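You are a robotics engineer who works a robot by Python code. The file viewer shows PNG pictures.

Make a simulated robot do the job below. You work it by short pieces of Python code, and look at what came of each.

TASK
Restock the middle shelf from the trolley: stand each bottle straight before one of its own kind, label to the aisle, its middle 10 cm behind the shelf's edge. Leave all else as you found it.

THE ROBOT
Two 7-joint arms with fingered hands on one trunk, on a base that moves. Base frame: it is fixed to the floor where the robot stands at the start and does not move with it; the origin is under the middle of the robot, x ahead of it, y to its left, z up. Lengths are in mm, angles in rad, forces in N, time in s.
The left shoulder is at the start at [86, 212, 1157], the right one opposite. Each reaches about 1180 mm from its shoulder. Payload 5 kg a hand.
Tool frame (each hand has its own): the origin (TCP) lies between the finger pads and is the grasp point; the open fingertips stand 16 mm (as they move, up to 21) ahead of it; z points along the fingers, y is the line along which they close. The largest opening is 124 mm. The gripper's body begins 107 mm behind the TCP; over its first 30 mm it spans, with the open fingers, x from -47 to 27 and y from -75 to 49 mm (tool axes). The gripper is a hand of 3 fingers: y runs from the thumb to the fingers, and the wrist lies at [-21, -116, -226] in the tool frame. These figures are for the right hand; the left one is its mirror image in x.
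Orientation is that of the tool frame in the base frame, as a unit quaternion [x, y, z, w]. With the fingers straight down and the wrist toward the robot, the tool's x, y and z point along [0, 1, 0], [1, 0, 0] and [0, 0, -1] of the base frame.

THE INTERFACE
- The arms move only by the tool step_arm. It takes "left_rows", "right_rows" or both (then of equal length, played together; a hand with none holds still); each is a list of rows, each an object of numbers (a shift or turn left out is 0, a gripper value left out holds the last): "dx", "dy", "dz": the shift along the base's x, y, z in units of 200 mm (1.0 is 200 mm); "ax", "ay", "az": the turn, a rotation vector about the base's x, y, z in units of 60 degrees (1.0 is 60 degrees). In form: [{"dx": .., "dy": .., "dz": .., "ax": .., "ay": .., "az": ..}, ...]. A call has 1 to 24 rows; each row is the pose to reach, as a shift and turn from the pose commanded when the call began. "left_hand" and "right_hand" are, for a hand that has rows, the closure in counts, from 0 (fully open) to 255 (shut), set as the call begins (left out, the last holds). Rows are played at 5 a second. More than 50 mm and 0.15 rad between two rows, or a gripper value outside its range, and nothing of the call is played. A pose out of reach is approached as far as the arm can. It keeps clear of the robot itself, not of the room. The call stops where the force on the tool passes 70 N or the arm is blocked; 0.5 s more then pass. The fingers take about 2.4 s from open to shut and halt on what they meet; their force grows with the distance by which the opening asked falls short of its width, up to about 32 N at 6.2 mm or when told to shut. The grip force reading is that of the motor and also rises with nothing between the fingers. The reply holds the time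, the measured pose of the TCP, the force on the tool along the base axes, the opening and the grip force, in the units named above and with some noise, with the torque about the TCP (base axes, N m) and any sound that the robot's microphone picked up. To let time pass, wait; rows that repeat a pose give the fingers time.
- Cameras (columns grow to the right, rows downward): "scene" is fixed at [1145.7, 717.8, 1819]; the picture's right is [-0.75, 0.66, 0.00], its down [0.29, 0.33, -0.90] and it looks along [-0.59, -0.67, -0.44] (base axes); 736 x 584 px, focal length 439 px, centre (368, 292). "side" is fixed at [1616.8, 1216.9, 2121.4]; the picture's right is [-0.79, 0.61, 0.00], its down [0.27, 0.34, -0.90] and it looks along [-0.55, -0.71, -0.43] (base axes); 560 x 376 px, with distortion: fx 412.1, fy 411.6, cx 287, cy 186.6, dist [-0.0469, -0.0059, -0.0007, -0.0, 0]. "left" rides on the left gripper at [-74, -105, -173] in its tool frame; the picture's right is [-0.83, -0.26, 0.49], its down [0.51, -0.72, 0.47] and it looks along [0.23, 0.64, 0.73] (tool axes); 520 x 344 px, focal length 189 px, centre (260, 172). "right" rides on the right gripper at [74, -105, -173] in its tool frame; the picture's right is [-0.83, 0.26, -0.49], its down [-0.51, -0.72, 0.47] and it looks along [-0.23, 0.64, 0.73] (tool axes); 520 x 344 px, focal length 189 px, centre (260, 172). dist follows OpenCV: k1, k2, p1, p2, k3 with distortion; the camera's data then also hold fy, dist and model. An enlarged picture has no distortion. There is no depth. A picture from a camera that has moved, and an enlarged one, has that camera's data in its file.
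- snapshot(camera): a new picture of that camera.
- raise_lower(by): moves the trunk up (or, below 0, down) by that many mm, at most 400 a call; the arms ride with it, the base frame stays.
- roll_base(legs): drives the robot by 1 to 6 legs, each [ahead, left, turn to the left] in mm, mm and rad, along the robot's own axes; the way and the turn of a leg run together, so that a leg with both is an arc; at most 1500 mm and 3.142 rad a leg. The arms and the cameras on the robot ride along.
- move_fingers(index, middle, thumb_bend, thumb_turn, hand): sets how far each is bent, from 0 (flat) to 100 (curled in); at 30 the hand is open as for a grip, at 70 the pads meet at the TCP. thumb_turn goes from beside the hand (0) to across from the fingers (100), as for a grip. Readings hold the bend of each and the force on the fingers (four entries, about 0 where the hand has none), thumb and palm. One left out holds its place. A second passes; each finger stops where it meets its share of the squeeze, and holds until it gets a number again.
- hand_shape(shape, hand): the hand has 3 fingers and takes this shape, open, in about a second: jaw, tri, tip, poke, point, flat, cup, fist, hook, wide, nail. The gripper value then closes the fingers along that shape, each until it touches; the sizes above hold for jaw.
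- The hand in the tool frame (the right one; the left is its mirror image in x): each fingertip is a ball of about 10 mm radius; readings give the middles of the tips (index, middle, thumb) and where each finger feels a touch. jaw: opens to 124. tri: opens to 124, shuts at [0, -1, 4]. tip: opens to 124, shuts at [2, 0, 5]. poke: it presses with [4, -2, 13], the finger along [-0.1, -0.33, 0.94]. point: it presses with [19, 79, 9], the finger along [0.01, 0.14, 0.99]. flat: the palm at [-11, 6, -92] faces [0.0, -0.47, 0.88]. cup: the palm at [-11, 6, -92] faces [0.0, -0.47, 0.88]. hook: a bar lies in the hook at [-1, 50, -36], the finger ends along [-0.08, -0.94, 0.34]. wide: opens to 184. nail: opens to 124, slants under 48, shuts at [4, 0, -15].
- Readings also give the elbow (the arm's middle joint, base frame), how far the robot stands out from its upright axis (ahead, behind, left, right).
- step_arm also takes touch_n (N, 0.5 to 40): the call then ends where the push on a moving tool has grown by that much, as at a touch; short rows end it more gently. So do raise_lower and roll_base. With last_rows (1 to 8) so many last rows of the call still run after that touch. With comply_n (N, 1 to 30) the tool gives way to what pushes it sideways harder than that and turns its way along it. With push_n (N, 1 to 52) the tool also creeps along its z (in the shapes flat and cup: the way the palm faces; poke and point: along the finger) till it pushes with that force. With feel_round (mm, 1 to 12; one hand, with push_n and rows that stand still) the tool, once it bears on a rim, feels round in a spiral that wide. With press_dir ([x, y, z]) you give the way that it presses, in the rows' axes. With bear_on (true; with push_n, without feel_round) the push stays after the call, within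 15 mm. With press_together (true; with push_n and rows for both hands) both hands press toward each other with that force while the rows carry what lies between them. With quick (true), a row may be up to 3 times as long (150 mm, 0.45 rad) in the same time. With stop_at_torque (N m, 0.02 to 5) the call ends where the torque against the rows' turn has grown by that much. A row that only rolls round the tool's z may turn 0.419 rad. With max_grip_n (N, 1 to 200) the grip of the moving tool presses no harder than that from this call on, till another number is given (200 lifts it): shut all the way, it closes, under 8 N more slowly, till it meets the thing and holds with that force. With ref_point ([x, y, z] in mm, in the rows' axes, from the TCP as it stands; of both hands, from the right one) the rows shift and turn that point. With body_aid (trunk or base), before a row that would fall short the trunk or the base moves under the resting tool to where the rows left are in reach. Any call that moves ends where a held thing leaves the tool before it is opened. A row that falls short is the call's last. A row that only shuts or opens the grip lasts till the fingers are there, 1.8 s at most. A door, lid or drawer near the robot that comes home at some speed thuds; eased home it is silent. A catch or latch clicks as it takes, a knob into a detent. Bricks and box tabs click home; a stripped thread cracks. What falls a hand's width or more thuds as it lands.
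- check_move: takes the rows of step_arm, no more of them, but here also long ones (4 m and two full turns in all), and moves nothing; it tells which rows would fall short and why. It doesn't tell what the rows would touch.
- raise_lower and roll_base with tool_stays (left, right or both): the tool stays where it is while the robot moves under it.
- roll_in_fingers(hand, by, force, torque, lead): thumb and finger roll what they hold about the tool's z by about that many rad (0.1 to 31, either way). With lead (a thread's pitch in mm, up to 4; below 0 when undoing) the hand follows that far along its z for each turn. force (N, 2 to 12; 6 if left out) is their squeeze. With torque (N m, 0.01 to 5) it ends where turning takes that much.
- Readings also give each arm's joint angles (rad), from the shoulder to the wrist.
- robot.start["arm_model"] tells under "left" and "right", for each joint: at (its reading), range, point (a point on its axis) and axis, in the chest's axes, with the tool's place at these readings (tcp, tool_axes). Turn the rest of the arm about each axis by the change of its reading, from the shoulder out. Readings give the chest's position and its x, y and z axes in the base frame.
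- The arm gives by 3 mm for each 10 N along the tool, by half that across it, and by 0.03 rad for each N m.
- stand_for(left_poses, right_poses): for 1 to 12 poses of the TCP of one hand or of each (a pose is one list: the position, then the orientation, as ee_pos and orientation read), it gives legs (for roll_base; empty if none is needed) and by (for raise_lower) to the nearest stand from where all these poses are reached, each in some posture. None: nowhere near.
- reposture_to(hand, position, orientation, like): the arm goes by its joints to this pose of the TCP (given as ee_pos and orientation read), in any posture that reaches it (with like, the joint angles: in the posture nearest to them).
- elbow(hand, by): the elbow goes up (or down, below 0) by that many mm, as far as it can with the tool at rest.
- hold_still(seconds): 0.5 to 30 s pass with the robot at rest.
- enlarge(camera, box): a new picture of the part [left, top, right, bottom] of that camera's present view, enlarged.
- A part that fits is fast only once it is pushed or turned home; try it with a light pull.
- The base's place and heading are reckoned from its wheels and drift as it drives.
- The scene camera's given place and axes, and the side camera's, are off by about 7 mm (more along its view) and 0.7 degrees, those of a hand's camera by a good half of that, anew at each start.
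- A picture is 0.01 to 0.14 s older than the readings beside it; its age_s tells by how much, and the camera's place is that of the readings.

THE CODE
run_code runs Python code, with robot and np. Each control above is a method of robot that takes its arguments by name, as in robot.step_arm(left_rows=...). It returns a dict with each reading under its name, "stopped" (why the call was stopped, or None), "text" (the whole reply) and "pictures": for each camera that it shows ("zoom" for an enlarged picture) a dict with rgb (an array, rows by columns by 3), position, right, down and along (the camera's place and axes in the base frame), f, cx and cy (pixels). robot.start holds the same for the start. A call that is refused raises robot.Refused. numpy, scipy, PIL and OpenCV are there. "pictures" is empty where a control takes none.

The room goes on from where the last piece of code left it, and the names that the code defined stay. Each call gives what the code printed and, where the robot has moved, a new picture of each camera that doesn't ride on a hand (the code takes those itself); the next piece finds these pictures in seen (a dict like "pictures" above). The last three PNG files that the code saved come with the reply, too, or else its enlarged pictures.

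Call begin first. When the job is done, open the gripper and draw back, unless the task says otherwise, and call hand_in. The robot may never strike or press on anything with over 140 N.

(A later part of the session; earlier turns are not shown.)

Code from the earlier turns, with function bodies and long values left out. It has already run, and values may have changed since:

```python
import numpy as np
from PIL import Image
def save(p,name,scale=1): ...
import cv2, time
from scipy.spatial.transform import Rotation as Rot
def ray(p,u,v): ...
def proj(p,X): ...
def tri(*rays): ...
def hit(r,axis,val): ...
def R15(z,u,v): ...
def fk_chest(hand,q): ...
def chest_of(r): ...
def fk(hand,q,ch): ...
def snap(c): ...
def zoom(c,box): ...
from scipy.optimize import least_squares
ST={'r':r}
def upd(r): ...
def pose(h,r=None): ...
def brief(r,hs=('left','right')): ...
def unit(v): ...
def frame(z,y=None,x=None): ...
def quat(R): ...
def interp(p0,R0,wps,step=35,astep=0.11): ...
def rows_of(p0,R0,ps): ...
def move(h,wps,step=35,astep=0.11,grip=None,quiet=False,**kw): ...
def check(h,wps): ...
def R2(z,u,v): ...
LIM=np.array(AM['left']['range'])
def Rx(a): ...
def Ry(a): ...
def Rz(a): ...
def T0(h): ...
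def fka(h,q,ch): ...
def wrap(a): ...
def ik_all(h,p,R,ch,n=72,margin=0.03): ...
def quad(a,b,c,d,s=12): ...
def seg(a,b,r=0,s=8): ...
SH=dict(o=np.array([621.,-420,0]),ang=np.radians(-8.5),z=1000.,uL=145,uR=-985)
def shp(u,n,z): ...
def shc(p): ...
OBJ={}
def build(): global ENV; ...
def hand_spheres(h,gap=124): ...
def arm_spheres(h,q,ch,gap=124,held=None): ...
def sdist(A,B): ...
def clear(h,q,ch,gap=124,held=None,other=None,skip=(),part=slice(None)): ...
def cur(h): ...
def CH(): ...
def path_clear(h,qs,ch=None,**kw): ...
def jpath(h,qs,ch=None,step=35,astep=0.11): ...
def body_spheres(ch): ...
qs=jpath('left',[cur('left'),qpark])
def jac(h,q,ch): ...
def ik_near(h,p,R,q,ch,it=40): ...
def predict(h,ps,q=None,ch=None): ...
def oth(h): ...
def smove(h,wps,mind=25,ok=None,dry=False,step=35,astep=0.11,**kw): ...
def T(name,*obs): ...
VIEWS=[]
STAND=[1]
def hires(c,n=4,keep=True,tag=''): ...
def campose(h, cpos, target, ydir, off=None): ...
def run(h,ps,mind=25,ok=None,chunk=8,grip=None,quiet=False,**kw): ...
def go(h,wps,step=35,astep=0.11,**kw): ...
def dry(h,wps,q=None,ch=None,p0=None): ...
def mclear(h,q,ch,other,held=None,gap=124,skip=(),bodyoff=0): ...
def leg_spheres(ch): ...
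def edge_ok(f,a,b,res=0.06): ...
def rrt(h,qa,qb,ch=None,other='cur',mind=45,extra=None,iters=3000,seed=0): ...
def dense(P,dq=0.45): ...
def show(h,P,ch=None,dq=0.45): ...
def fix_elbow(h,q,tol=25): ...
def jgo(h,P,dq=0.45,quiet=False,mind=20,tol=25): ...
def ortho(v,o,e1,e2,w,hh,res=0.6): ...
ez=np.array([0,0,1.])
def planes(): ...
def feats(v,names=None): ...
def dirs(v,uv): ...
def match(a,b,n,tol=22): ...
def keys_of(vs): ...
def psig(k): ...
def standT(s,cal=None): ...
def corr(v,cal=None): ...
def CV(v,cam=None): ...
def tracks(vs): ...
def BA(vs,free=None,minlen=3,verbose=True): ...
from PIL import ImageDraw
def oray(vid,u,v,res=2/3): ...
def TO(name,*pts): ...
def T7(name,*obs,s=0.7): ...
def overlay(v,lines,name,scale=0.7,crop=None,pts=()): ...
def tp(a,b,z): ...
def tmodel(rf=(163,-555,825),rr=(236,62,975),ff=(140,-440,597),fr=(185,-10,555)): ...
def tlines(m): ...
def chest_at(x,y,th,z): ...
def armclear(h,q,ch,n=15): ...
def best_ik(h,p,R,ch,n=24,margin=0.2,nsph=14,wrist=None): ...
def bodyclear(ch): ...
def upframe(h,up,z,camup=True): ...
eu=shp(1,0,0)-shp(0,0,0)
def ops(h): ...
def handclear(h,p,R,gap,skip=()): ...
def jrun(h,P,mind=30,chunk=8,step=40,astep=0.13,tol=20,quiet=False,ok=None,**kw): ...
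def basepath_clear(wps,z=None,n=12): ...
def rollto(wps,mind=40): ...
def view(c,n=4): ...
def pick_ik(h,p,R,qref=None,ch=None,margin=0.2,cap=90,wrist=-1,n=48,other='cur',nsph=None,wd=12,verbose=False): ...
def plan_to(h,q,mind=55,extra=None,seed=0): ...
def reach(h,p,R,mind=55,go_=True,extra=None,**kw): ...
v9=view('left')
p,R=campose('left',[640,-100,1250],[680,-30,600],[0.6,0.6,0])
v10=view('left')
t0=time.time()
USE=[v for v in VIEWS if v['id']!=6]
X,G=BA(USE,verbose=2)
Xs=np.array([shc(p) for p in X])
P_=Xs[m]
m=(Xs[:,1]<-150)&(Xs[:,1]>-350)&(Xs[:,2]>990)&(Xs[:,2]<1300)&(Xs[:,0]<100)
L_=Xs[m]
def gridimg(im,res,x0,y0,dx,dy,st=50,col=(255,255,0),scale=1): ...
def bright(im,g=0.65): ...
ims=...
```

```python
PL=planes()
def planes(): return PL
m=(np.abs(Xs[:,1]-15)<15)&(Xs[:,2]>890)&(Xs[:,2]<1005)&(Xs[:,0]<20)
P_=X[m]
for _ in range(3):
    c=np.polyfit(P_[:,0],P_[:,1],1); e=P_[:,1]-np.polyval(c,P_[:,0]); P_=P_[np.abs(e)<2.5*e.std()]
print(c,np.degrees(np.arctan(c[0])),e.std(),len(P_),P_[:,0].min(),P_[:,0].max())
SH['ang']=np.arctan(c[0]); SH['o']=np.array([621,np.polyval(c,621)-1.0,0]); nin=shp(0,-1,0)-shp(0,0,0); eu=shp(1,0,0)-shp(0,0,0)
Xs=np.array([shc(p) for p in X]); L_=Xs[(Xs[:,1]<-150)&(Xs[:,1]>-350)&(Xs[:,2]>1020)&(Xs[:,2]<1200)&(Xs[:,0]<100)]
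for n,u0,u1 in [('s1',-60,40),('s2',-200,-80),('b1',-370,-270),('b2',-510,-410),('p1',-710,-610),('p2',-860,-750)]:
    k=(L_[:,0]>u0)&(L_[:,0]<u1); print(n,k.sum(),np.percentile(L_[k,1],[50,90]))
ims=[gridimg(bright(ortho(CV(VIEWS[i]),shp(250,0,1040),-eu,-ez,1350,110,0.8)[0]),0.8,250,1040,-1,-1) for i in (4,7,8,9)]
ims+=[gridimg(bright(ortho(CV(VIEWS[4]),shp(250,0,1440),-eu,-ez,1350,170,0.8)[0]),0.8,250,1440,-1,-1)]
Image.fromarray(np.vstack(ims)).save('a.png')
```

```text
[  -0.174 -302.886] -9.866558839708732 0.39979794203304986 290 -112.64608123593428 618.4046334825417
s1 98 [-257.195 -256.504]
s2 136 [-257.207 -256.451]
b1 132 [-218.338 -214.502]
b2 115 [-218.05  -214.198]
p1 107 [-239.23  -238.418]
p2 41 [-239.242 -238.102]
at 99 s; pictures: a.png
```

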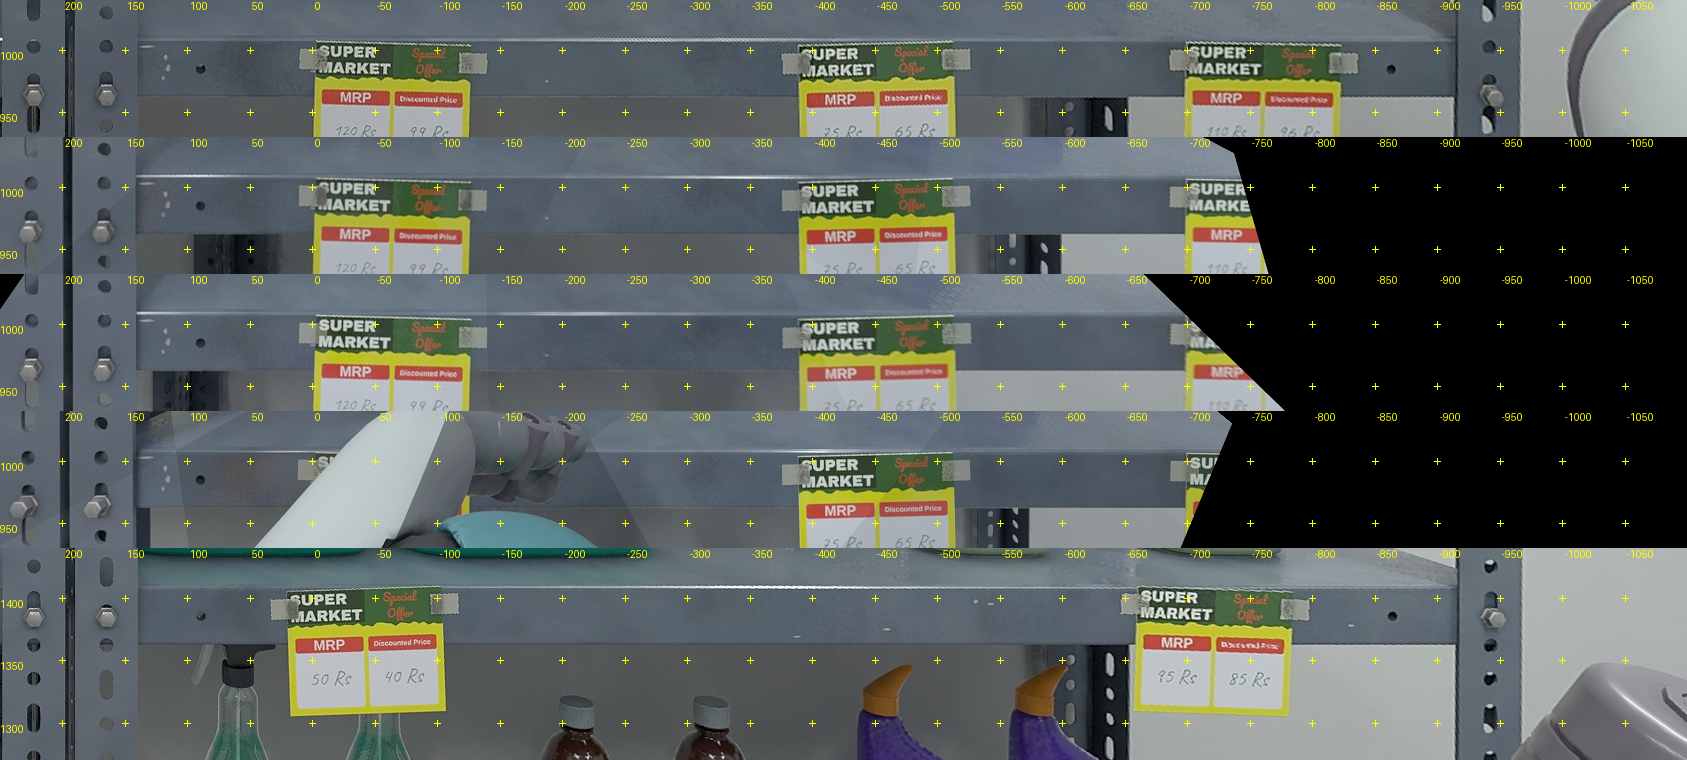

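```python
SH.update(z=1009.,uL=140,uR=-915,tags=((-110,22),(-790,-655))); build()
def row(n,u0,w,ids,z1=1290,res=0.6): return np.hstack([gridimg(bright(ortho(CV(VIEWS[i]),shp(u0,n,z1),-eu,-ez,w,z1-985,res)[0],0.55),res,u0,z1,-1,-1,20) for i in ids])
Image.fromarray(row(-279,70,290,(7,9,3),res=0.55)).save('a.png')
Image.fromarray(row(-247,-260,260,(7,9,1),z1=1230,res=0.5)).save('b.png')
Image.fromarray(row(-260,-590,280,(4,8,9),z1=1270,res=0.53)).save('c.png')
```

```text
at 99 s; pictures: a.png, b.png, c.png
```

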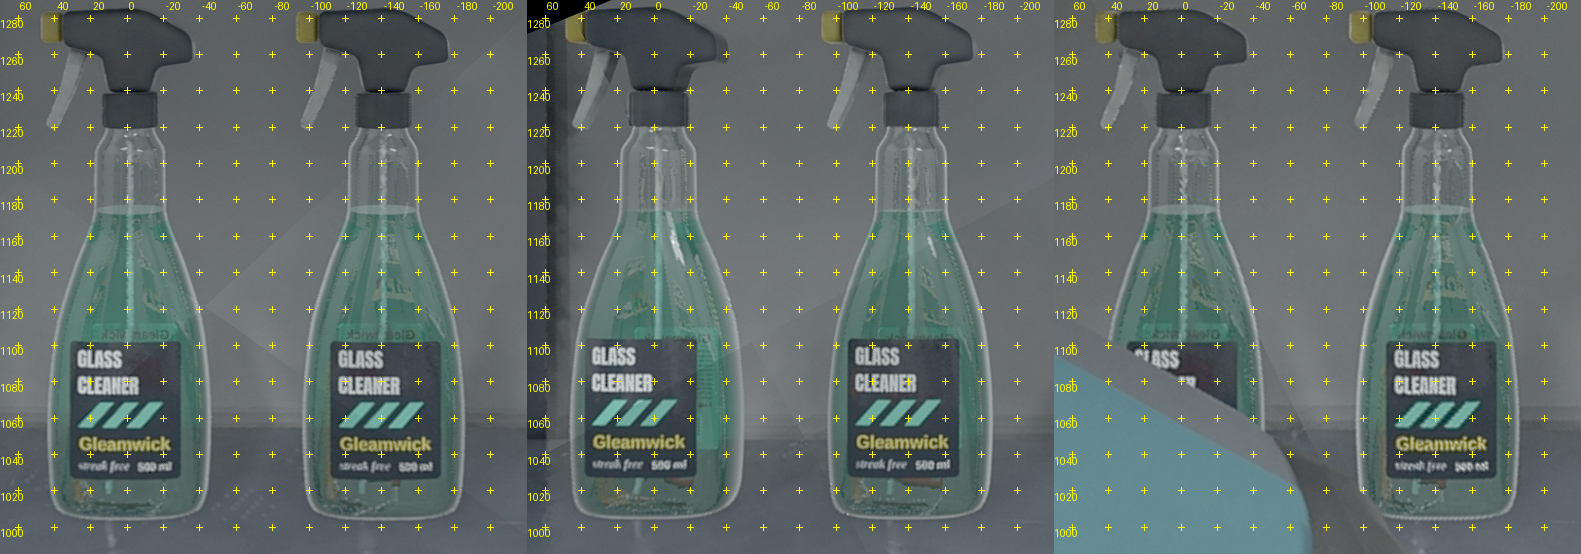

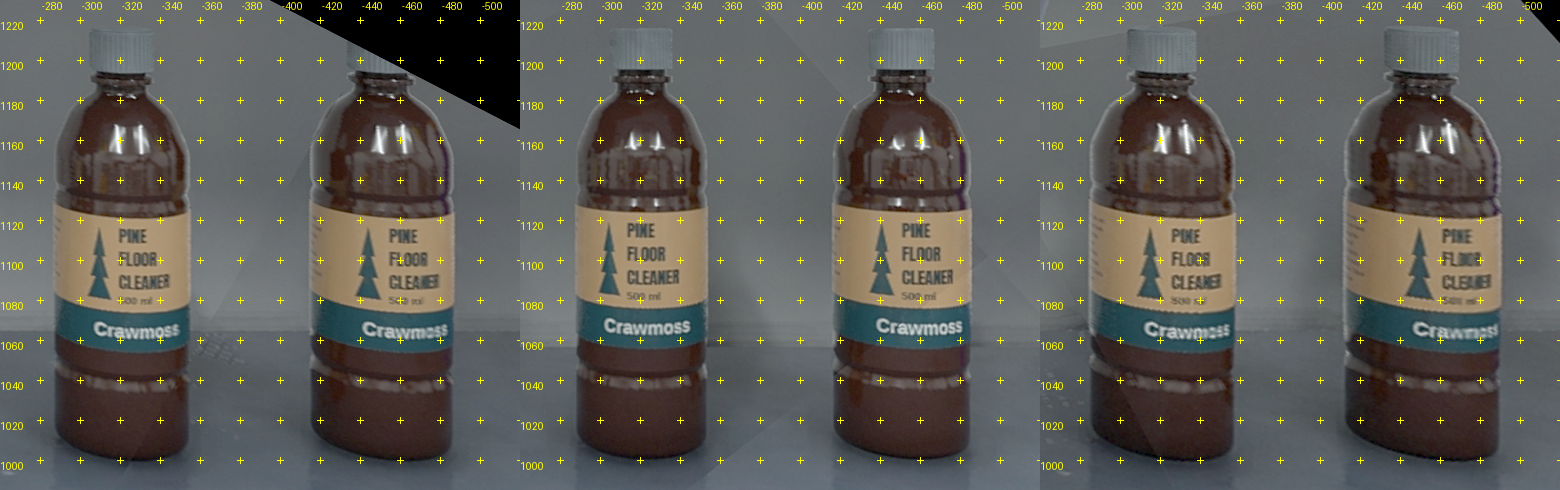

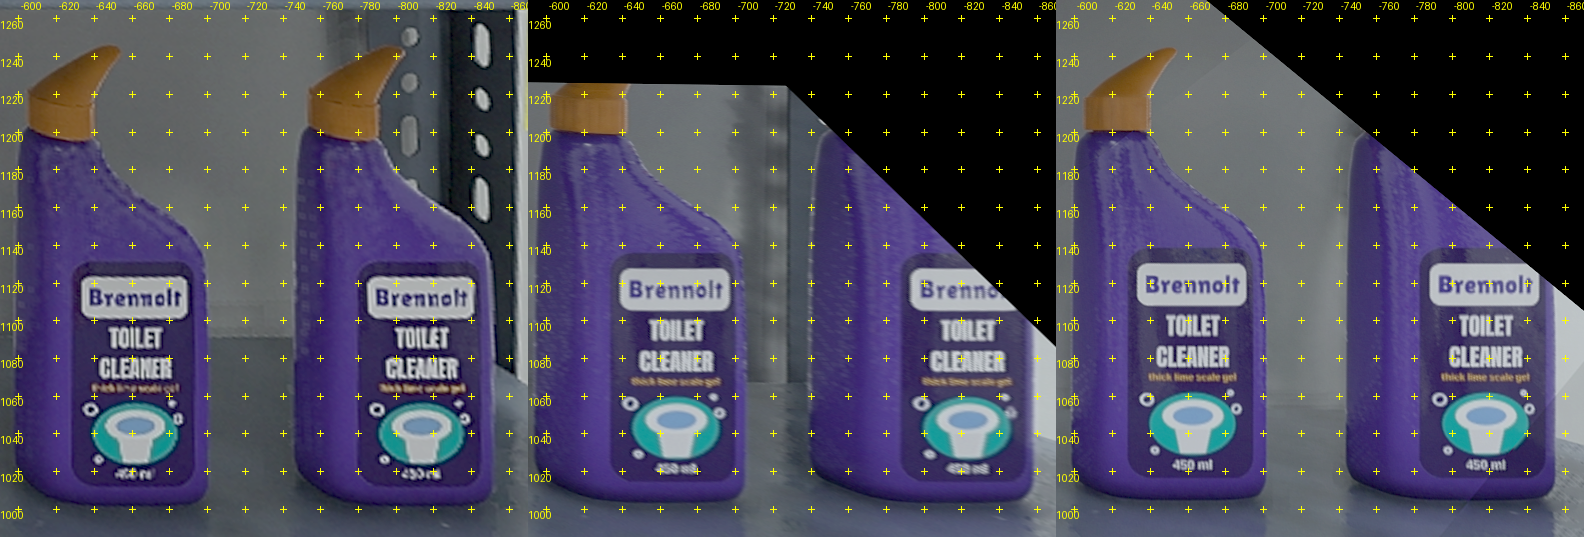

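```python
def RB_shelf(): return np.stack([-eu,nin,ez],1)
SLOT={'s1':(-1.5,-279),'s2':(-140.5,-279),'b1':(-321,-246),'b2':(-449,-246),'p1':(-648,-260),'p2':(-798,-260)}
# cross sections: z, centre x, half width, half thickness
MOD={'s':dict(sec=[(0,0,38,18),(8,0,43,21),(25,0,44.5,22),(70,0,44.5,22),(85,0,43,22),(100,0,40,21.5),(120,0,35,21),(145,0,27,20),(168,0,20,18),(200,0,19,17),(211,0,15,15),(231,0,15,15)],
              extra=[[(-12,0,232),(-17,0,248),(-26,0,256),(-48,0,258),(-48,0,275),(-36,0,276),(15,0,276),(30,0,264),(35,0,248),(20,0,246),(12,0,232)],[(-30,0,255),(-36,0,228),(-44,0,211)]],ht=22,lab=(-34,34,15,100)),
     'b':dict(sec=[(0,0,28,28),(6,0,32,32),(140,0,32,32),(155,0,28.5,28.5),(168,0,22,22),(177,0,13,13),(185,0,13,13),(185.1,0,15.5,15.5),(207,0,15.5,15.5)],extra=[],ht=31.7,lab=(-50,50,48,125)),
     'p':dict(sec=[(0,0,38,18),(6,0,41.5,21),(128,0,41.5,21),(145,-5,36.5,20),(160,-14,27,19),(175,-21,20,17),(191,-24,16,15),(191.1,-24,14,14),(209,-24,14,14)],extra=[[(-38,0,209),(-22,0,226),(0,0,236),(3,0,233),(-10,0,209)]],ht=21,lab=(-34,34,10,132))}
def surf(t,s,z):
    s=np.asarray(s,float);z=np.asarray(z,float); ht=MOD[t]['ht']
    if t=='b': return np.stack([ht*np.sin(s/ht),-ht*np.cos(s/ht),z],-1)
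    return np.stack([s,-(ht+0.6)+1.8*(s/30)**2,z],-1)
def blines(t,p,R,c='yellow'):
    M=MOD[t]; L=[]; S=np.array(M['sec'],float)
    L.append(np.c_[S[:,1]-S[:,2],0*S[:,0],S[:,0]]);L.append(np.c_[S[:,1]+S[:,2],0*S[:,0],S[:,0]])
    a=np.linspace(0,2*np.pi,25); e=1 if t=='b' else 0.55
    for i in (0,len(S)-1) if t!='b' else (1,2,len(S)-2,len(S)-1):
        z,x,w,th=S[i]; ee=e if i==0 else 1; L.append(np.c_[x+w*np.sign(np.cos(a))*np.abs(np.cos(a))**ee,th*np.sign(np.sin(a))*np.abs(np.sin(a))**ee,z+0*a])
    L+=[np.array(x,float) for x in M['extra']]
    out=[(l@R.T+p,c) for l in L]; out.append((surf(t,[0,0],M['lab'][2:])@R.T+p,'red')); return out
def bpoints(t,p,R):
    M=MOD[t]; S=np.array(M['sec'],float); L=[]; a=np.linspace(0,2*np.pi,40,endpoint=False); e=1 if t=='b' else 0.55
    for z in np.arange(0,S[-1,0]+1,5):
        x,w,th=[np.interp(z,S[:,0],S[:,i]) for i in (1,2,3)]; ee=e if w>25 else 1
        L.append(np.c_[x+w*np.sign(np.cos(a))*np.abs(np.cos(a))**ee,th*np.sign(np.sin(a))*np.abs(np.sin(a))**ee,z+0*a])
    for x in M['extra']:
        for u,v in zip(x[:-1],x[1:]):
            for dy in (-10,10): L.append(seg(np.add(u,[0,dy,0]),np.add(v,[0,dy,0]),s=5))
    return np.concatenate(L)@R.T+p
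TRES=0.3
def unwrap(w,t,p,R,pad=0):
    s0,s1,z0,z1=MOD[t]['lab']; S,Z=np.meshgrid(np.arange(s0-pad,s1+pad,TRES),np.arange(z1+pad,z0-pad,-TRES)); Pm=surf(t,S,Z)
    Pw=Pm.reshape(-1,3)@R.T+p; uv=(proj(w,Pw)-0.5).reshape(*S.shape,2).astype(np.float32)
    im=cv2.remap(w['rgb'],uv[...,0],uv[...,1],cv2.INTER_CUBIC)
    N=(np.c_[Pm.reshape(-1,3)[:,:2],np.zeros(S.size)] if t=='b' else np.tile([0,-1.,0],(S.size,1)))@R.T; D=w['position']-Pw
    cs=((N*D).sum(1)/np.linalg.norm(N,axis=1)/np.linalg.norm(D,axis=1)).reshape(S.shape); im[(cs<0.15)|(((Pw-w['position'])@w['along']).reshape(S.shape)<20)]=0
    return im,uv+0.5,Pm
TPL={}
for t,sl,i in (('s','s2',9),('b','b1',9),('p','p1',9)):
    TPL[t]=unwrap(CV(VIEWS[i]),t,shp(*SLOT[sl],SH['z']),RB_shelf())
def gray(im): return cv2.cvtColor(im,cv2.COLOR_RGB2GRAY)
def lmatch(w,t,p,R,pad=12,thr=0.72,hs=18,blur=1.2):
    im,uv,_=unwrap(w,t,p,R,pad); T_,_,Pm=TPL[t]; g=cv2.GaussianBlur(gray(im),(0,0),blur); gt=gray(T_); k=int(round(pad/TRES)); o=[]
    for y in range(hs,gt.shape[0]-hs,14):
        for x in range(hs,gt.shape[1]-hs,14):
            pt=gt[y-hs:y+hs+1,x-hs:x+hs+1]
            if pt.min()==0: continue
            gx,gy=np.gradient(pt.astype(float)); ev=np.linalg.eigvalsh([[(gx*gx).mean(),(gx*gy).mean()],[(gx*gy).mean(),(gy*gy).mean()]])
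            if ev[0]<4: continue
            win=g[y-hs:y+hs+1+2*k,x-hs:x+hs+1+2*k]; C=cv2.matchTemplate(win,pt,cv2.TM_CCOEFF_NORMED); _,mx,_,(cx,cy)=cv2.minMaxLoc(C)
            if mx>thr and 0<cx<C.shape[1]-1 and 0<cy<C.shape[0]-1: o.append((Pm[y,x],uv[y+cy,x+cx]))
    return o
def fitpose(t,p,R,ws,keys=(),pads=(14,5,2),sp=10,sr=0.15,verbose=True,thr=0.72):
    p=np.array(p,float); p00,R00=p.copy(),R.copy(); cen=np.array([0,0,80.])
    for pad in pads:
        obs=[(w,np.array([a for a,b in o]),np.array([b for a,b in o])) for w in ws for o in [lmatch(w,t,p,R,pad,thr)] if len(o)>3]
        def mk(x): Rn=Rot.from_rotvec(x[3:]).as_matrix()@R; return p+R@cen+x[:3]-Rn@cen,Rn
        def res(x,sep=False):
            pn,Rn=mk(x); o=[]
            for w,A,U in obs:
                Pw=A@Rn.T+pn; o.append(((proj(w,Pw)-U)*(((Pw-w['position'])@w['along'])/w['f'])[:,None]).ravel()/0.5)
            kk=[]
            for w,a,u in keys:
                Pw=Rn@np.array(a,float)+pn; kk.append((proj(w,Pw)[0]-u)*((Pw-w['position'])@w['along'])/w['f'])
            if sep: return o,kk
            return np.concatenate(o+[np.tile(k,6) for k in kk]+[(pn+Rn@cen-p00-R00@cen)/sp,Rot.from_matrix(Rn@R00.T).as_rotvec()/sr])
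        s=least_squares(res,np.zeros(6),loss='soft_l1',x_scale=[1,1,1,.01,.01,.01]); s=least_squares(res,s.x,loss='cauchy',x_scale=[1,1,1,.01,.01,.01])
        o,kk=res(s.x,True); p,R=mk(s.x)
    if verbose: print(t,'base',p.round(1),'up',R[:,2],'front',-R[:,1],'n',[(len(a)//2,round(float(np.median(np.abs(a)))*0.5,2)) for a in o],'keys',[k.round(1).tolist() for k in kk])
    return p,R
def bframe(up,front): up=unit(up); Y=-unit(np.array(front,float)-up*(up@np.array(front,float))); return np.stack([np.cross(Y,up),Y,up],1)
WS=[CV(VIEWS[i]) for i in (1,2,3,4,10)]
BOT={}
BOT['C']=('p',)+fitpose('p',[557,4,592],bframe([1,-0.05,0],[0,0.1,1]),WS)
BOT['D']=('b',)+fitpose('b',[568,-78,608],bframe([1,-0.13,0],[0,-0.1,1]),WS)
BOT['E']=('s',)+fitpose('s',[520,-205,614],bframe([1,-0.02,0],[0,0.1,1]),WS)
BOT['F']=('p',)+fitpose('p',[780,-22,592],bframe([0.04,-0.9,0.4],[0.45,0.35,0.8]),WS)
Image.fromarray(np.hstack([cv2.resize(TPL[t][0],None,fx=400/TPL[t][0].shape[0],fy=400/TPL[t][0].shape[0])[:399] for t in 'sbp'])).save('a.png')
BOT['A']=('b',np.array([641,117,550.]),bframe([0,0.095,1],[1,0,0])); BOT['B']=('s',np.array([739,62,558.]),bframe([0,-0.04,1],[0.11,1,0]))
def allb(): return [l for b in BOT.values() for l in blines(*b)]
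def around(v,P,m=40):
    uv=proj(CV(v) if 'id' in v else v,P); return [uv[:,0].min()-m,uv[:,1].min()-m,uv[:,0].max()+m,uv[:,1].max()+m]
def panel(vs,lines,name,H=750,m=30,pts=()):
    P=np.concatenate([l for l,c in lines]); ims=[]
    for v in vs:
        b=around(v,P,m); ims.append(np.array(overlay(v,lines,None,min(4,H/(b[3]-b[1])),crop=b,pts=pts)))
    h=max(i.shape[0] for i in ims); Image.fromarray(np.hstack([np.pad(i,((0,h-i.shape[0]),(0,4),(0,0))) for i in ims])).save(name)
panel([VIEWS[1],VIEWS[3]],allb(),'b.png',H=520); panel([VIEWS[10],VIEWS[5]],allb(),'c.png',H=560)
```

```text
p base [555.6   1.7 596.6] up [ 0.998 -0.062 -0.005] front [0.01  0.082 0.997] n [(278, 0.15), (276, 0.16), (278, 0.14), (208, 0.13), (279, 0.15)] keys []
b base [566.3 -75.3 613.4] up [ 0.975 -0.221 -0.012] front [0.034 0.093 0.995] n [(139, 0.09), (103, 0.12), (135, 0.1), (36, 0.05), (136, 0.1)] keys []
s base [ 514.7 -210.7  619.4] up [ 1.     0.014 -0.012] front [0.01  0.101 0.995] n [(185, 0.15), (191, 0.17), (191, 0.14), (181, 0.1), (195, 0.17)] keys []
p base [776.3 -21.4 597.7] up [ 0.062 -0.887  0.457] front [0.508 0.422 0.751] n [(279, 0.16), (279, 0.15), (234, 0.16), (279, 0.14), (279, 0.11)] keys []
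at 99 s; pictures: a.png, b.png, c.png
```

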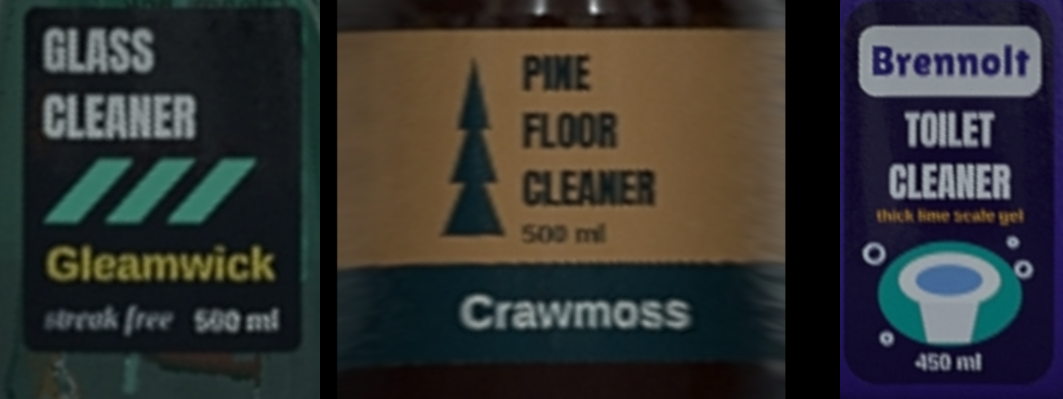

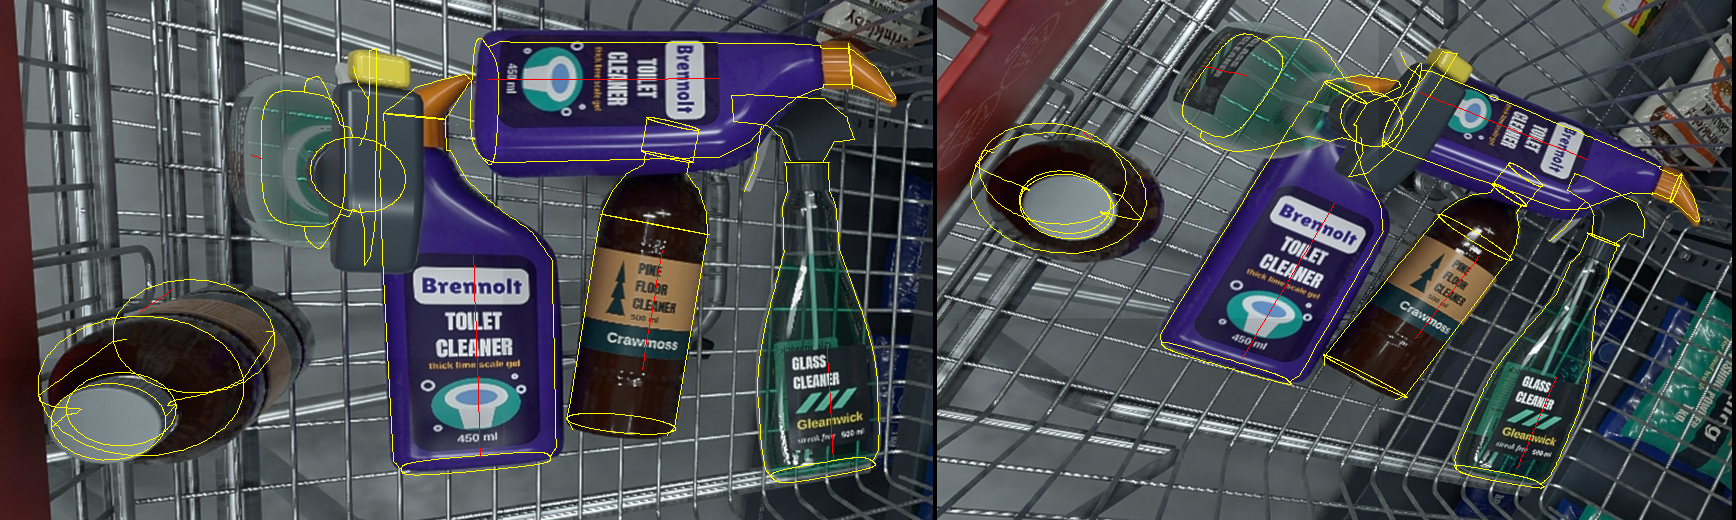

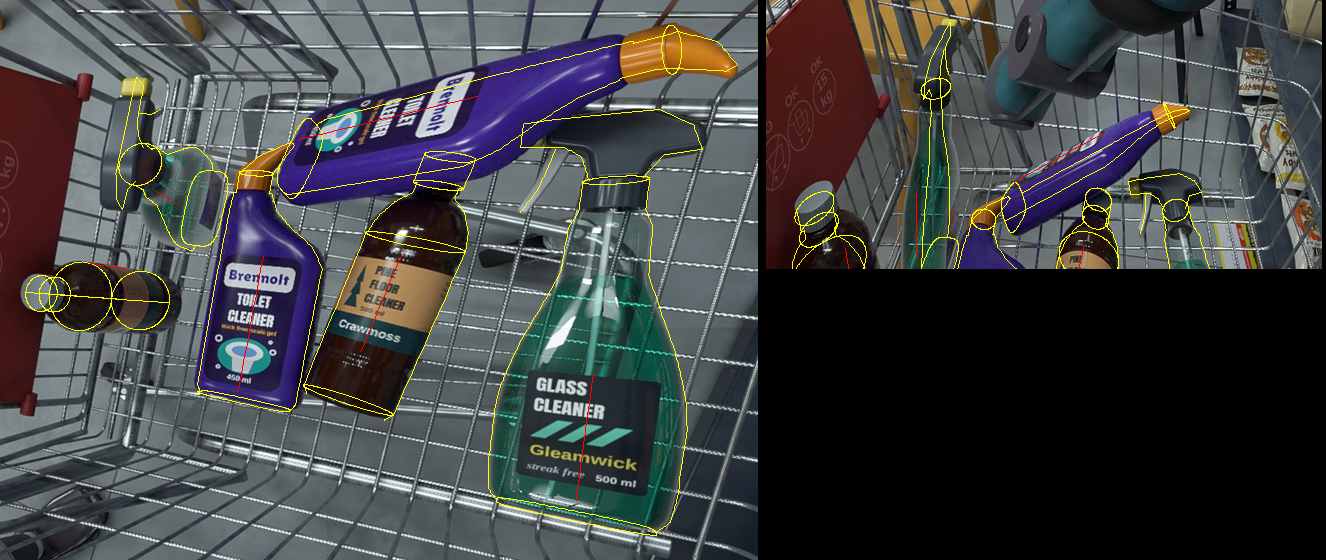

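```python
BOT['A']=('b',np.array([639,97,556.]),bframe([0.005,0.195,1],[1,0,0])); BOT['B']=('s',np.array([740,69,557.]),bframe([-0.005,-0.075,1],[0.11,1,0]))
def rebuild(ex=()):
    OBJ['stock']=np.concatenate([bpoints(k[0],shp(*SLOT[k],SH['z']),RB_shelf()) for k in SLOT]+[quad(shp(140,-50,1410),shp(-915,-50,1410),shp(-915,-50,1700),shp(140,-50,1700),20)]+[quad(shp(140,-10,610),shp(-915,-10,610),shp(-915,-60,700),shp(140,-60,700),20)])
    L=[bpoints(*b) for k,b in BOT.items() if k not in ex]
    if L: OBJ['bottles']=np.concatenate(L)
    else: OBJ.pop('bottles',None)
    build()
rebuild(ex=('B',))
def held_spheres(t,pb,Rb):
    S={'s':[(-22,0,22,28),(22,0,22,28),(-22,0,60,26),(22,0,60,26),(0,0,105,40),(0,0,150,28),(0,0,195,22),(0,0,235,20),(-33,0,258,22),(-38,0,222,14),(15,0,260,24)],
       'b':[(0,0,24,38),(0,0,65,34),(0,0,105,34),(0,0,145,34),(0,0,192,20)],
       'p':[(-21,0,20,28),(21,0,20,28),(-21,0,65,26),(21,0,65,26),(-21,0,110,26),(21,0,110,26),(-15,0,150,28),(-22,0,190,20),(-10,0,222,18)]}[t]
    S=np.array(S,float); return np.c_[S[:,:3]@Rb.T+pb,S[:,3]]
def tool_on(bp,bR,g): return bp+bR@g[0],bR@g[1]     # g: tool pose in the bottle frame
def inv(g): return -g[1].T@g[0],g[1].T
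def side_grasp(h,z,tilt=0,depth=0,camup=True):
    zt=np.array([0,np.cos(tilt),-np.sin(tilt)]); return np.array([0,depth,z],float),upframe(h,[0,0,1],zt,camup)
def top_grasp_s(tilt=0.2): return np.array([-2,0,262.]),frame([-np.sin(tilt),0,-np.cos(tilt)],y=[0,-1,0])
for tl in (0,0.15,0.3):
    pB,RBg=tool_on(*BOT['B'][1:],top_grasp_s(tl)); print(tl,pB,RBg[:,2]); pick_ik('right',pB,RBg,verbose=True,other=None,nsph=15,wd=0)
out=[]; t0=time.time()
for x in (450,550,650):
  for y in (-100,0,100):
    for z in (930,1000):
      for yaw in np.radians([30,60,90,120]):
        bp=np.array([x,y,z],float); bR=bframe(ez,[np.cos(yaw),np.sin(yaw),0])
        if (ENV['trolley'].query(bpoints('s',bp,bR)[::7])[0]).min()<45: continue
        pr_,Rr=tool_on(bp,bR,top_grasp_s(0.2)); pl_,Rl=tool_on(bp,bR,side_grasp('left',70,0.15))
        qr=pick_ik('right',pr_,Rr,other=None,wd=0,n=24); ql=pick_ik('left',pl_,Rl,other=None,wd=0,n=24); ql2=pick_ik('left',pl_-Rl[:,2]*90,Rl,other=None,wd=0,n=24)
        if qr is None or ql is None or ql2 is None: continue
        out.append((min(mclear('right',qr,CH(),None),mclear('left',ql,CH(),None),mclear('left',ql2,CH(),None)),x,y,z,round(np.degrees(yaw)),qr,ql))
out.sort(key=lambda a:-a[0]); print(time.time()-t0)
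for a in out[:14]: print(round(a[0]),*a[1:])
```

```text
0 [740.682  49.187 818.257] [ 0.005  0.075 -0.997]
ik [ 1.577 -0.032 -1.568  0.895  2.017 -1.237 -1.504] clear 117 E [ 318. -121. 1136.]
0.15 [740.682  49.187 818.257] [ 0.153  0.058 -0.986]
ik [ 1.631  0.056 -1.69   1.067  2.103 -1.014 -1.551] clear 133 E [ 295. -157. 1156.]
0.3 [740.682  49.187 818.257] [ 0.299  0.039 -0.954]
ik [ 1.764  0.096 -1.935  1.204  2.36  -0.727 -1.71 ] clear 146 E [ 289. -182. 1209.]
3.946784019470215
22 550 -100 1000 30 [ 1.654  0.479 -0.786  1.919  1.368 -1.607 -0.121] [ 1.907  0.959 -2.032  1.927 -2.226 -0.358 -1.247]
22 450 -100 1000 30 [ 1.63   0.677 -0.74   2.126  1.5   -1.588 -0.063] [ 2.131  0.785 -2.36   2.107 -1.467 -0.529 -1.935]
19 550 -100 930 120 [ 2.359  0.4   -1.974  1.464  2.656 -1.507 -2.088] [ 0.514  0.207 -0.807  2.115 -1.066 -1.415  2.538]
5 550 -100 1000 60 [ 1.555  0.329 -0.594  1.762  1.547 -1.805 -0.646] [ 1.862  0.972 -2.051  2.215 -0.67  -0.711 -2.758]
5 650 -100 1000 60 [ 1.621  0.166 -0.629  1.499  1.423 -1.783 -0.764] [ 1.927  1.03  -2.079  2.04  -0.873 -0.521 -2.491]
-12 450 0 1000 30 [ 1.594  0.477 -0.693  2.258  1.397 -1.739  0.161] [ 1.928  1.115 -2.149  2.263 -1.764 -0.323 -1.851]
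-18 550 0 1000 30 [ 1.61   0.314 -0.754  2.041  1.256 -1.73   0.062] [ 2.007  1.152 -2.184  2.071 -2.332 -0.415 -1.217]
-24 650 -100 930 120 [ 2.261  0.19  -1.912  1.114  2.637 -1.627 -2.12 ] [ 0.433  0.077 -0.469  2.056 -0.989 -1.085  2.383]
-26 650 -100 930 90 [ 1.698  0.234 -0.904  1.331  1.784 -1.758 -1.3  ] [ 1.956  0.731 -2.337  2.118 -0.441 -1.363 -2.609]
-27 650 0 1000 30 [ 2.616  0.342 -2.004  1.791  2.009 -0.649 -0.063] [ 2.026  1.142 -2.178  1.845 -2.596 -0.58  -0.896]
-27 650 0 1000 60 [ 1.686  0.187 -0.822  1.643  1.508 -1.621 -0.567] [ 2.063  1.227 -2.275  2.169 -1.091 -0.51  -2.347]
-28 650 -100 930 60 [ 1.642  0.319 -0.882  1.549  1.56  -1.54  -0.785] [ 0.581  0.667 -0.425  1.953  0.915 -0.366  1.288]
-30 550 -100 930 60 [ 1.583  0.502 -0.843  1.811  1.636 -1.544 -0.697] [ 0.507  0.631 -0.508  2.122  0.434 -0.415  1.688]
-31 550 -100 930 30 [ 1.54   0.508 -0.813  1.969  1.29  -1.542 -0.147] [ 2.015  0.809 -2.355  1.842 -1.914 -0.6   -1.526]
at 99 s; pictures: none, as the robot has not moved
```

```python
def jm(q): mg=np.minimum(q-LIM[:,0],LIM[:,1]-q); return mg.min()
def ho_search(ch,xs,ys,zs,yaws,t='s',gr=None,gl=None):
    out=[]
    for x in xs:
      for y in ys:
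        for z in zs:
          for yaw in np.radians(yaws):
            bp=np.array([x,y,z],float); bR=bframe(ez,[np.cos(yaw),np.sin(yaw),0])
            pr_,Rr=tool_on(bp,bR,gr); pl_,Rl=tool_on(bp,bR,gl)
            ql=pick_ik('left',pl_,Rl,ch=ch,other=None,wd=6,qref=np.array([1.2,0.8,-0.8,1.8,1.3,-0.8,1.2]),n=24)
            if ql is None or mclear('left',ql,ch,None)<50: continue
            qr=pick_ik('right',pr_,Rr,ch=ch,other=None,wd=6,qref=np.array([1.7,0.3,-1.2,1.6,1.7,-1.4,-1]),n=24)
            if qr is None: continue
            ql2,e=ik_near('left',pl_-Rl[:,2]*90,Rl,ql,ch)
            if e>0.01: continue
            out.append((min(mclear('right',qr,ch,None),mclear('left',ql,ch,None),mclear('left',ql2,ch,None)),x,y,z,round(np.degrees(yaw)),round(min(jm(ql),jm(ql2),jm(qr)),2),qr,ql))
    out.sort(key=lambda a:-min(a[0],80)-100*a[5]); return out
for st in [(82,350,-0.794),(-20,550,-0.794)]:
    ch=chest_at(*st,1311); print(st,bodyclear(ch))
    o=ho_search(ch,(450,550,650),(-150,-50,50,150),(1020,1100),(60,90,120,150,180),gr=top_grasp_s(0.2),gl=side_grasp('left',70,0.15))
    for a in o[:8]: print(round(a[0]),*a[1:])
```

```text
(82, 350, -0.794) 146.11235666892424
75 650 -150 1100 60 0.24 [ 2.527  0.385 -1.943  1.286  2.625 -1.149 -1.197] [ 2.1    0.963 -2.055  2.04  -0.535 -0.466 -2.67 ]
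69 650 -50 1100 60 0.27 [ 2.512  0.376 -1.814  1.463  2.487 -1.056 -0.968] [ 2.296  1.148 -2.299  2.196 -0.732 -0.454 -2.516]
53 650 50 1100 60 0.17 [ 2.469  0.324 -1.67   1.585  2.32  -1.01  -0.717] [ 0.373  1.11  -0.095  2.308  0.997 -0.372  1.648]
56 650 -150 1100 90 0.13 [ 2.329  0.288 -1.66   1.03   2.54  -1.603 -1.588] [ 2.257  0.713 -2.255  2.203 -0.103 -1.276 -2.726]
39 550 -150 1020 60 0.17 [ 1.615  0.379 -0.608  1.653  1.6   -1.804 -0.737] [ 2.144  0.754 -2.331  2.147 -0.647 -0.84  -2.524]
20 650 -150 1020 90 0.2 [ 2.254  0.334 -1.689  1.144  2.497 -1.495 -1.61 ] [ 2.104  0.684 -2.273  2.136 -0.242 -1.315 -2.674]
11 550 -150 1100 60 0.17 [ 2.477  0.624 -1.76   1.561  2.431 -1.183 -1.037] [ 2.313  0.78  -2.331  2.215 -0.496 -0.781 -2.562]
11 450 -150 1020 60 0.14 [ 1.562  0.566 -0.565  1.867  1.748 -1.79  -0.665] [ 2.066  0.643 -2.259  2.276 -0.511 -1.051 -2.694]
(-20, 550, -0.794) 339.7967339408033
110 550 -150 1100 60 0.39 [ 2.25   0.274 -1.561  0.595  2.298 -1.617 -1.456] [ 2.139  0.508 -2.137  1.601 -0.555 -0.477 -2.389]
69 650 150 1100 60 0.49 [ 2.029  0.092 -1.034  1.114  1.754 -1.518 -0.817] [ 0.898  1.032 -0.535  1.969  1.222 -0.352  1.427]
113 450 -150 1100 60 0.37 [ 2.314  0.565 -1.645  1.028  2.372 -1.515 -1.359] [ 2.125  0.461 -2.086  1.763 -0.331 -0.648 -2.631]
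69 650 -50 1100 60 0.42 [ 2.223  0.052 -1.439  0.46   2.178 -1.583 -1.375] [ 2.022  0.787 -1.959  1.631 -0.815 -0.268 -2.332]
73 450 -50 1100 60 0.34 [ 2.115  0.599 -1.239  1.334  2.093 -1.531 -1.034] [ 2.204  0.624 -2.183  2.005 -0.397 -0.728 -2.603]
86 450 -150 1020 90 0.26 [ 2.297  0.437 -1.896  0.853  2.599 -1.743 -1.959] [ 2.134  0.165 -2.263  1.768  0.067 -1.34  -2.563]
70 550 -50 1100 60 0.31 [ 2.108  0.366 -1.203  1.026  2.003 -1.57  -1.116] [ 2.237  0.675 -2.25   1.84  -0.617 -0.552 -2.363]
109 450 -50 1100 90 0.21 [ 2.267  0.491 -1.536  1.101  2.432 -1.742 -1.623] [ 2.312  0.33  -2.275  2.088  0.105 -1.425 -2.576]
at 99 s; pictures: none, as the robot has not moved
```

```python
w=CV(VIEWS[10])
for n,u,v,z in [('leg foot1',487,737,0),('leg foot2',541,803,0),('leg foot3',475,812,0),('seat corner',365,787,450),('seat corner2',412,880,450),('blue',455,690,0)]: print(n,hit(ray(w,u/0.7,v/0.7),2,z).round())
for st in [(-250,690,-0.794),(-150,750,-0.4)]:
    ch=chest_at(*st,1311); print(st,bodyclear(ch)); out=[]
    for f in (520,620,720):
        for l in (-100,0,100):
            b=np.array([st[0],st[1],0])+Rz(st[2])@[f,l,0]
            o=ho_search(ch,[b[0]],[b[1]],(850,950,1050),np.degrees(st[2])+np.array([90,110,130,150]),gr=top_grasp_s(0.2),gl=side_grasp('left',70,0.3))
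            out+=[a+(f,l) for a in o]
    out.sort(key=lambda a:-min(a[0],90)-100*a[5])
    for a in out[:8]: print(round(a[0]),round(a[1]),round(a[2]),*a[3:])
for s in SLOT:
    p,R=tool_on(shp(SLOT[s][0],-100,SH['z']),RB_shelf(),side_grasp('left',75,0.3)); print(s,p.round()); pick_ik('left',p,R,verbose=True,other=None,nsph=15,qref=np.array([1.2,0.8,-0.8,1.8,1.3,-0.8,1.2]),wrist=0)
```

```text
leg foot1 [-864. 2277.    0.]
leg foot2 [-958. 1796.    0.]
leg foot3 [-1294.  2365.     0.]
seat corner [-995. 2470.  450.]
seat corner2 [-1114.  1943.   450.]
blue [-755. 2629.    0.]
(-250, 690, -0.794) 589.5641574692436
68 183 106 850 45 0.72 [ 1.708  0.802 -1.194  1.751  1.722 -1.19  -0.753] [ 0.789  0.447 -0.714  1.73   1.016 -0.46   0.983] 720 -100
146 113 178 850 45 0.48 [ 1.64   0.921 -1.135  2.035  1.666 -1.175 -0.584] [ 0.621  0.512 -0.702  1.968  0.763 -0.473  1.195] 620 -100
123 183 106 850 65 0.48 [ 1.527  0.656 -0.892  1.622  1.745 -1.524 -1.104] [ 0.587  0.268 -0.572  1.868  0.184 -0.575  1.563] 720 -100
87 185 248 850 45 0.5 [ 1.627  0.714 -1.122  2.013  1.516 -1.217 -0.41 ] [ 0.676  0.785 -0.777  1.987  1.011 -0.29   1.14 ] 620 0
117 183 106 1050 45 0.46 [ 1.827  0.657 -0.894  1.625  1.749 -1.552 -0.645] [ 0.987  0.47  -0.648  1.955  0.872 -0.761  1.359] 720 -100
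136 183 106 850 85 0.39 [ 1.757  0.67  -1.228  1.492  2.039 -1.538 -1.494] [ 0.571  0.209 -0.699  1.907 -0.502 -0.818  2.166] 720 -100
103 183 106 850 105 0.39 [ 1.962  0.61  -1.547  1.374  2.259 -1.621 -1.887] [ 0.612  0.108 -0.823  1.841 -0.861 -1.179  2.451] 720 -100
73 255 177 1050 45 0.54 [ 1.971  0.565 -1.121  1.603  1.784 -1.386 -0.556] [ 1.086  0.785 -0.789  1.975  1.116 -0.535  1.351] 720 0
(-150, 750, -0.4) 542.4700519947988
150 552 562 850 67 0.78 [ 1.682  0.438 -1.159  1.66   1.475 -1.224 -0.498] [ 0.649  0.652 -0.44   1.721  1.613 -0.582  0.457] 720 100
182 552 562 950 67 0.66 [ 1.806  0.411 -1.108  1.621  1.564 -1.32  -0.469] [ 0.869  0.876 -0.678  1.856  1.599 -0.435  0.757] 720 100
87 513 470 950 67 0.62 [ 1.829  0.604 -1.142  1.69   1.69  -1.295 -0.571] [ 0.961  0.754 -0.814  1.885  1.166 -0.413  1.16 ] 720 0
195 552 562 1050 67 0.57 [ 1.934  0.369 -1.061  1.534  1.648 -1.416 -0.46 ] [ 0.996  0.928 -0.665  1.946  1.492 -0.516  1.013] 720 100
179 460 601 850 67 0.56 [ 1.622  0.501 -1.126  1.942  1.386 -1.263 -0.288] [ 0.532  0.882 -0.566  1.958  1.635 -0.338  0.543] 620 100
105 513 470 1050 67 0.54 [ 1.971  0.565 -1.121  1.603  1.784 -1.386 -0.556] [ 1.086  0.785 -0.789  1.975  1.116 -0.535  1.351] 720 0
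147 552 562 850 87 0.53 [ 1.708  0.402 -1.172  1.532  1.721 -1.306 -0.927] [ 0.531  0.642 -0.451  1.909  0.633 -0.402  1.414] 720 100
66 513 470 850 67 0.75 [ 1.69   0.626 -1.169  1.729  1.592 -1.204 -0.605] [ 0.873  0.706 -0.85   1.749  1.381 -0.3    0.824] 720 0
s1 [ 602. -510. 1084.]
ik [ 1.591  0.151 -1.404  1.23  -0.032 -0.796  2.734] clear 76 E [ 614.  162. 1148.]
s2 [ 465. -486. 1084.]
ik [ 1.537  0.092 -1.426  1.448 -0.104 -1.066  2.764] clear 73 E [ 588.  148. 1122.]
b1 [ 288. -455. 1084.]
ik [ 1.476 -0.081 -1.487  1.577 -0.189 -1.366  2.788] clear 75 E [ 516.  102. 1096.]
b2 [ 162. -433. 1084.]
p1 [ -35. -399. 1084.]
p2 [-182. -374. 1084.]
at 99 s; pictures: none, as the robot has not moved
```

```python
QLW=np.array([1.15,1.1,-0.3,2.0,1.3,-0.7,1.1])
P=plan_to('left',QLW,mind=70); show('left',P); jrun('left',P,quiet=True); brief(ST['r'],('left',))
def w2o(p,R=None):
    Q,t=standT(STAND[0]); return Q.T@(np.array(p,float)-t) if R is None else (Q.T@(np.array(p,float)-t),Q.T@R)
def o2w(p,R):
    Q,t=standT(STAND[0]); return Q@p+t,Q@R
gB=top_grasp_s(0.15); pB,RBg=w2o(*tool_on(*BOT['B'][1:],gB)); print(pB)
qg=pick_ik('right',pB,RBg,verbose=True,nsph=15,wd=10,qref=np.array([1.8,0.1,-1.6,1.1,2.1,-1.1,-1.5]))
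ps=interp(pB,RBg,[(pB+[0,0,100],RBg),(pB+[-40,-30,220],RBg),(pB+[-120,-60,420],RBg)]); qs,e=predict('right',ps,qg); print(e,path_clear('right',qs,gap=70,other=oth('right')))
for q in qs[::3]: print(q,fka('right',q,CH())['E'].round())
```

```text
[ 2.154  0.71  -1.746  1.91   1.867 -1.459  2.225] E [ 739.  389. 1381.] W [ 599.  -30. 1349.] p [ 527.  -54. 1107.] 169
[ 1.903  0.808 -1.385  1.932  1.725 -1.269  1.944] E [ 749.  430. 1299.] W [ 634.    8. 1371.] p [ 530. -105. 1168.] 176
[ 1.652  0.905 -1.023  1.955  1.584 -1.08   1.662] E [ 744.  487. 1232.] W [ 690.   75. 1387.] p [ 595. -113. 1245.] 155
[ 1.401  1.003 -0.662  1.977  1.442 -0.89   1.381] E [ 726.  553. 1187.] W [ 746.  165. 1401.] p [ 694.  -70. 1319.] 153
[ 1.15  1.1  -0.3   2.    1.3  -0.7   1.1 ] E [ 701.  623. 1168.] W [ 782.  268. 1420.] p [ 793.   15. 1394.] 190
elbow: stopped (left hand): the arm was blocked (forearm on something outside); the commanded pose is now the measured one
t 112.3 stopped stopped (left hand): the arm was blocked (forearm on something outside); the commanded pose is now the measured one base [82.8, 349.3, -0.794] chest [106.5, 323.3, 1310.3] pitch 14.4
  left p [796.5, 15.0, 1391.2] q [0.774, 0.314, -0.363, 0.412] F [0.0, -0.4, -0.1] T [-0.01, 0.02, 0.0] gap 122.4 ff [0.0, 0.0, 0.0, 0.0, 0.0, 0.1]
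     j [1.093, 0.511, 0.183, 1.995, 1.086, -1.283, 0.819] elbow [653.1, 412.1, 1019.0]
  >> the left forearm leant on something, up to 33 N
Traceback (most recent call last):
  File "code48", line 3, in <module>
    P=plan_to('left',QLW,mind=70); show('left',P); jrun('left',P,quiet=True); brief(ST['r'],('left',))
                                                   ~~~~^^^^^^^^^^^^^^^^^^^^^
  File "code33", line 23, in jrun
    if d>110: brief(r,(h,)); raise RuntimeError('elbow deviates, wanted %s'%Q[i-1])
                             ^^^^^^^^^^^^^^^^^^^^^^^^^^^^^^^^^^^^^^^^^^^^^^^^^^^^^^
RuntimeError: elbow deviates, wanted [ 1.15  1.1  -0.3   2.    1.3  -0.7   1.1 ]
at 112 s; pictures: scene, side
```

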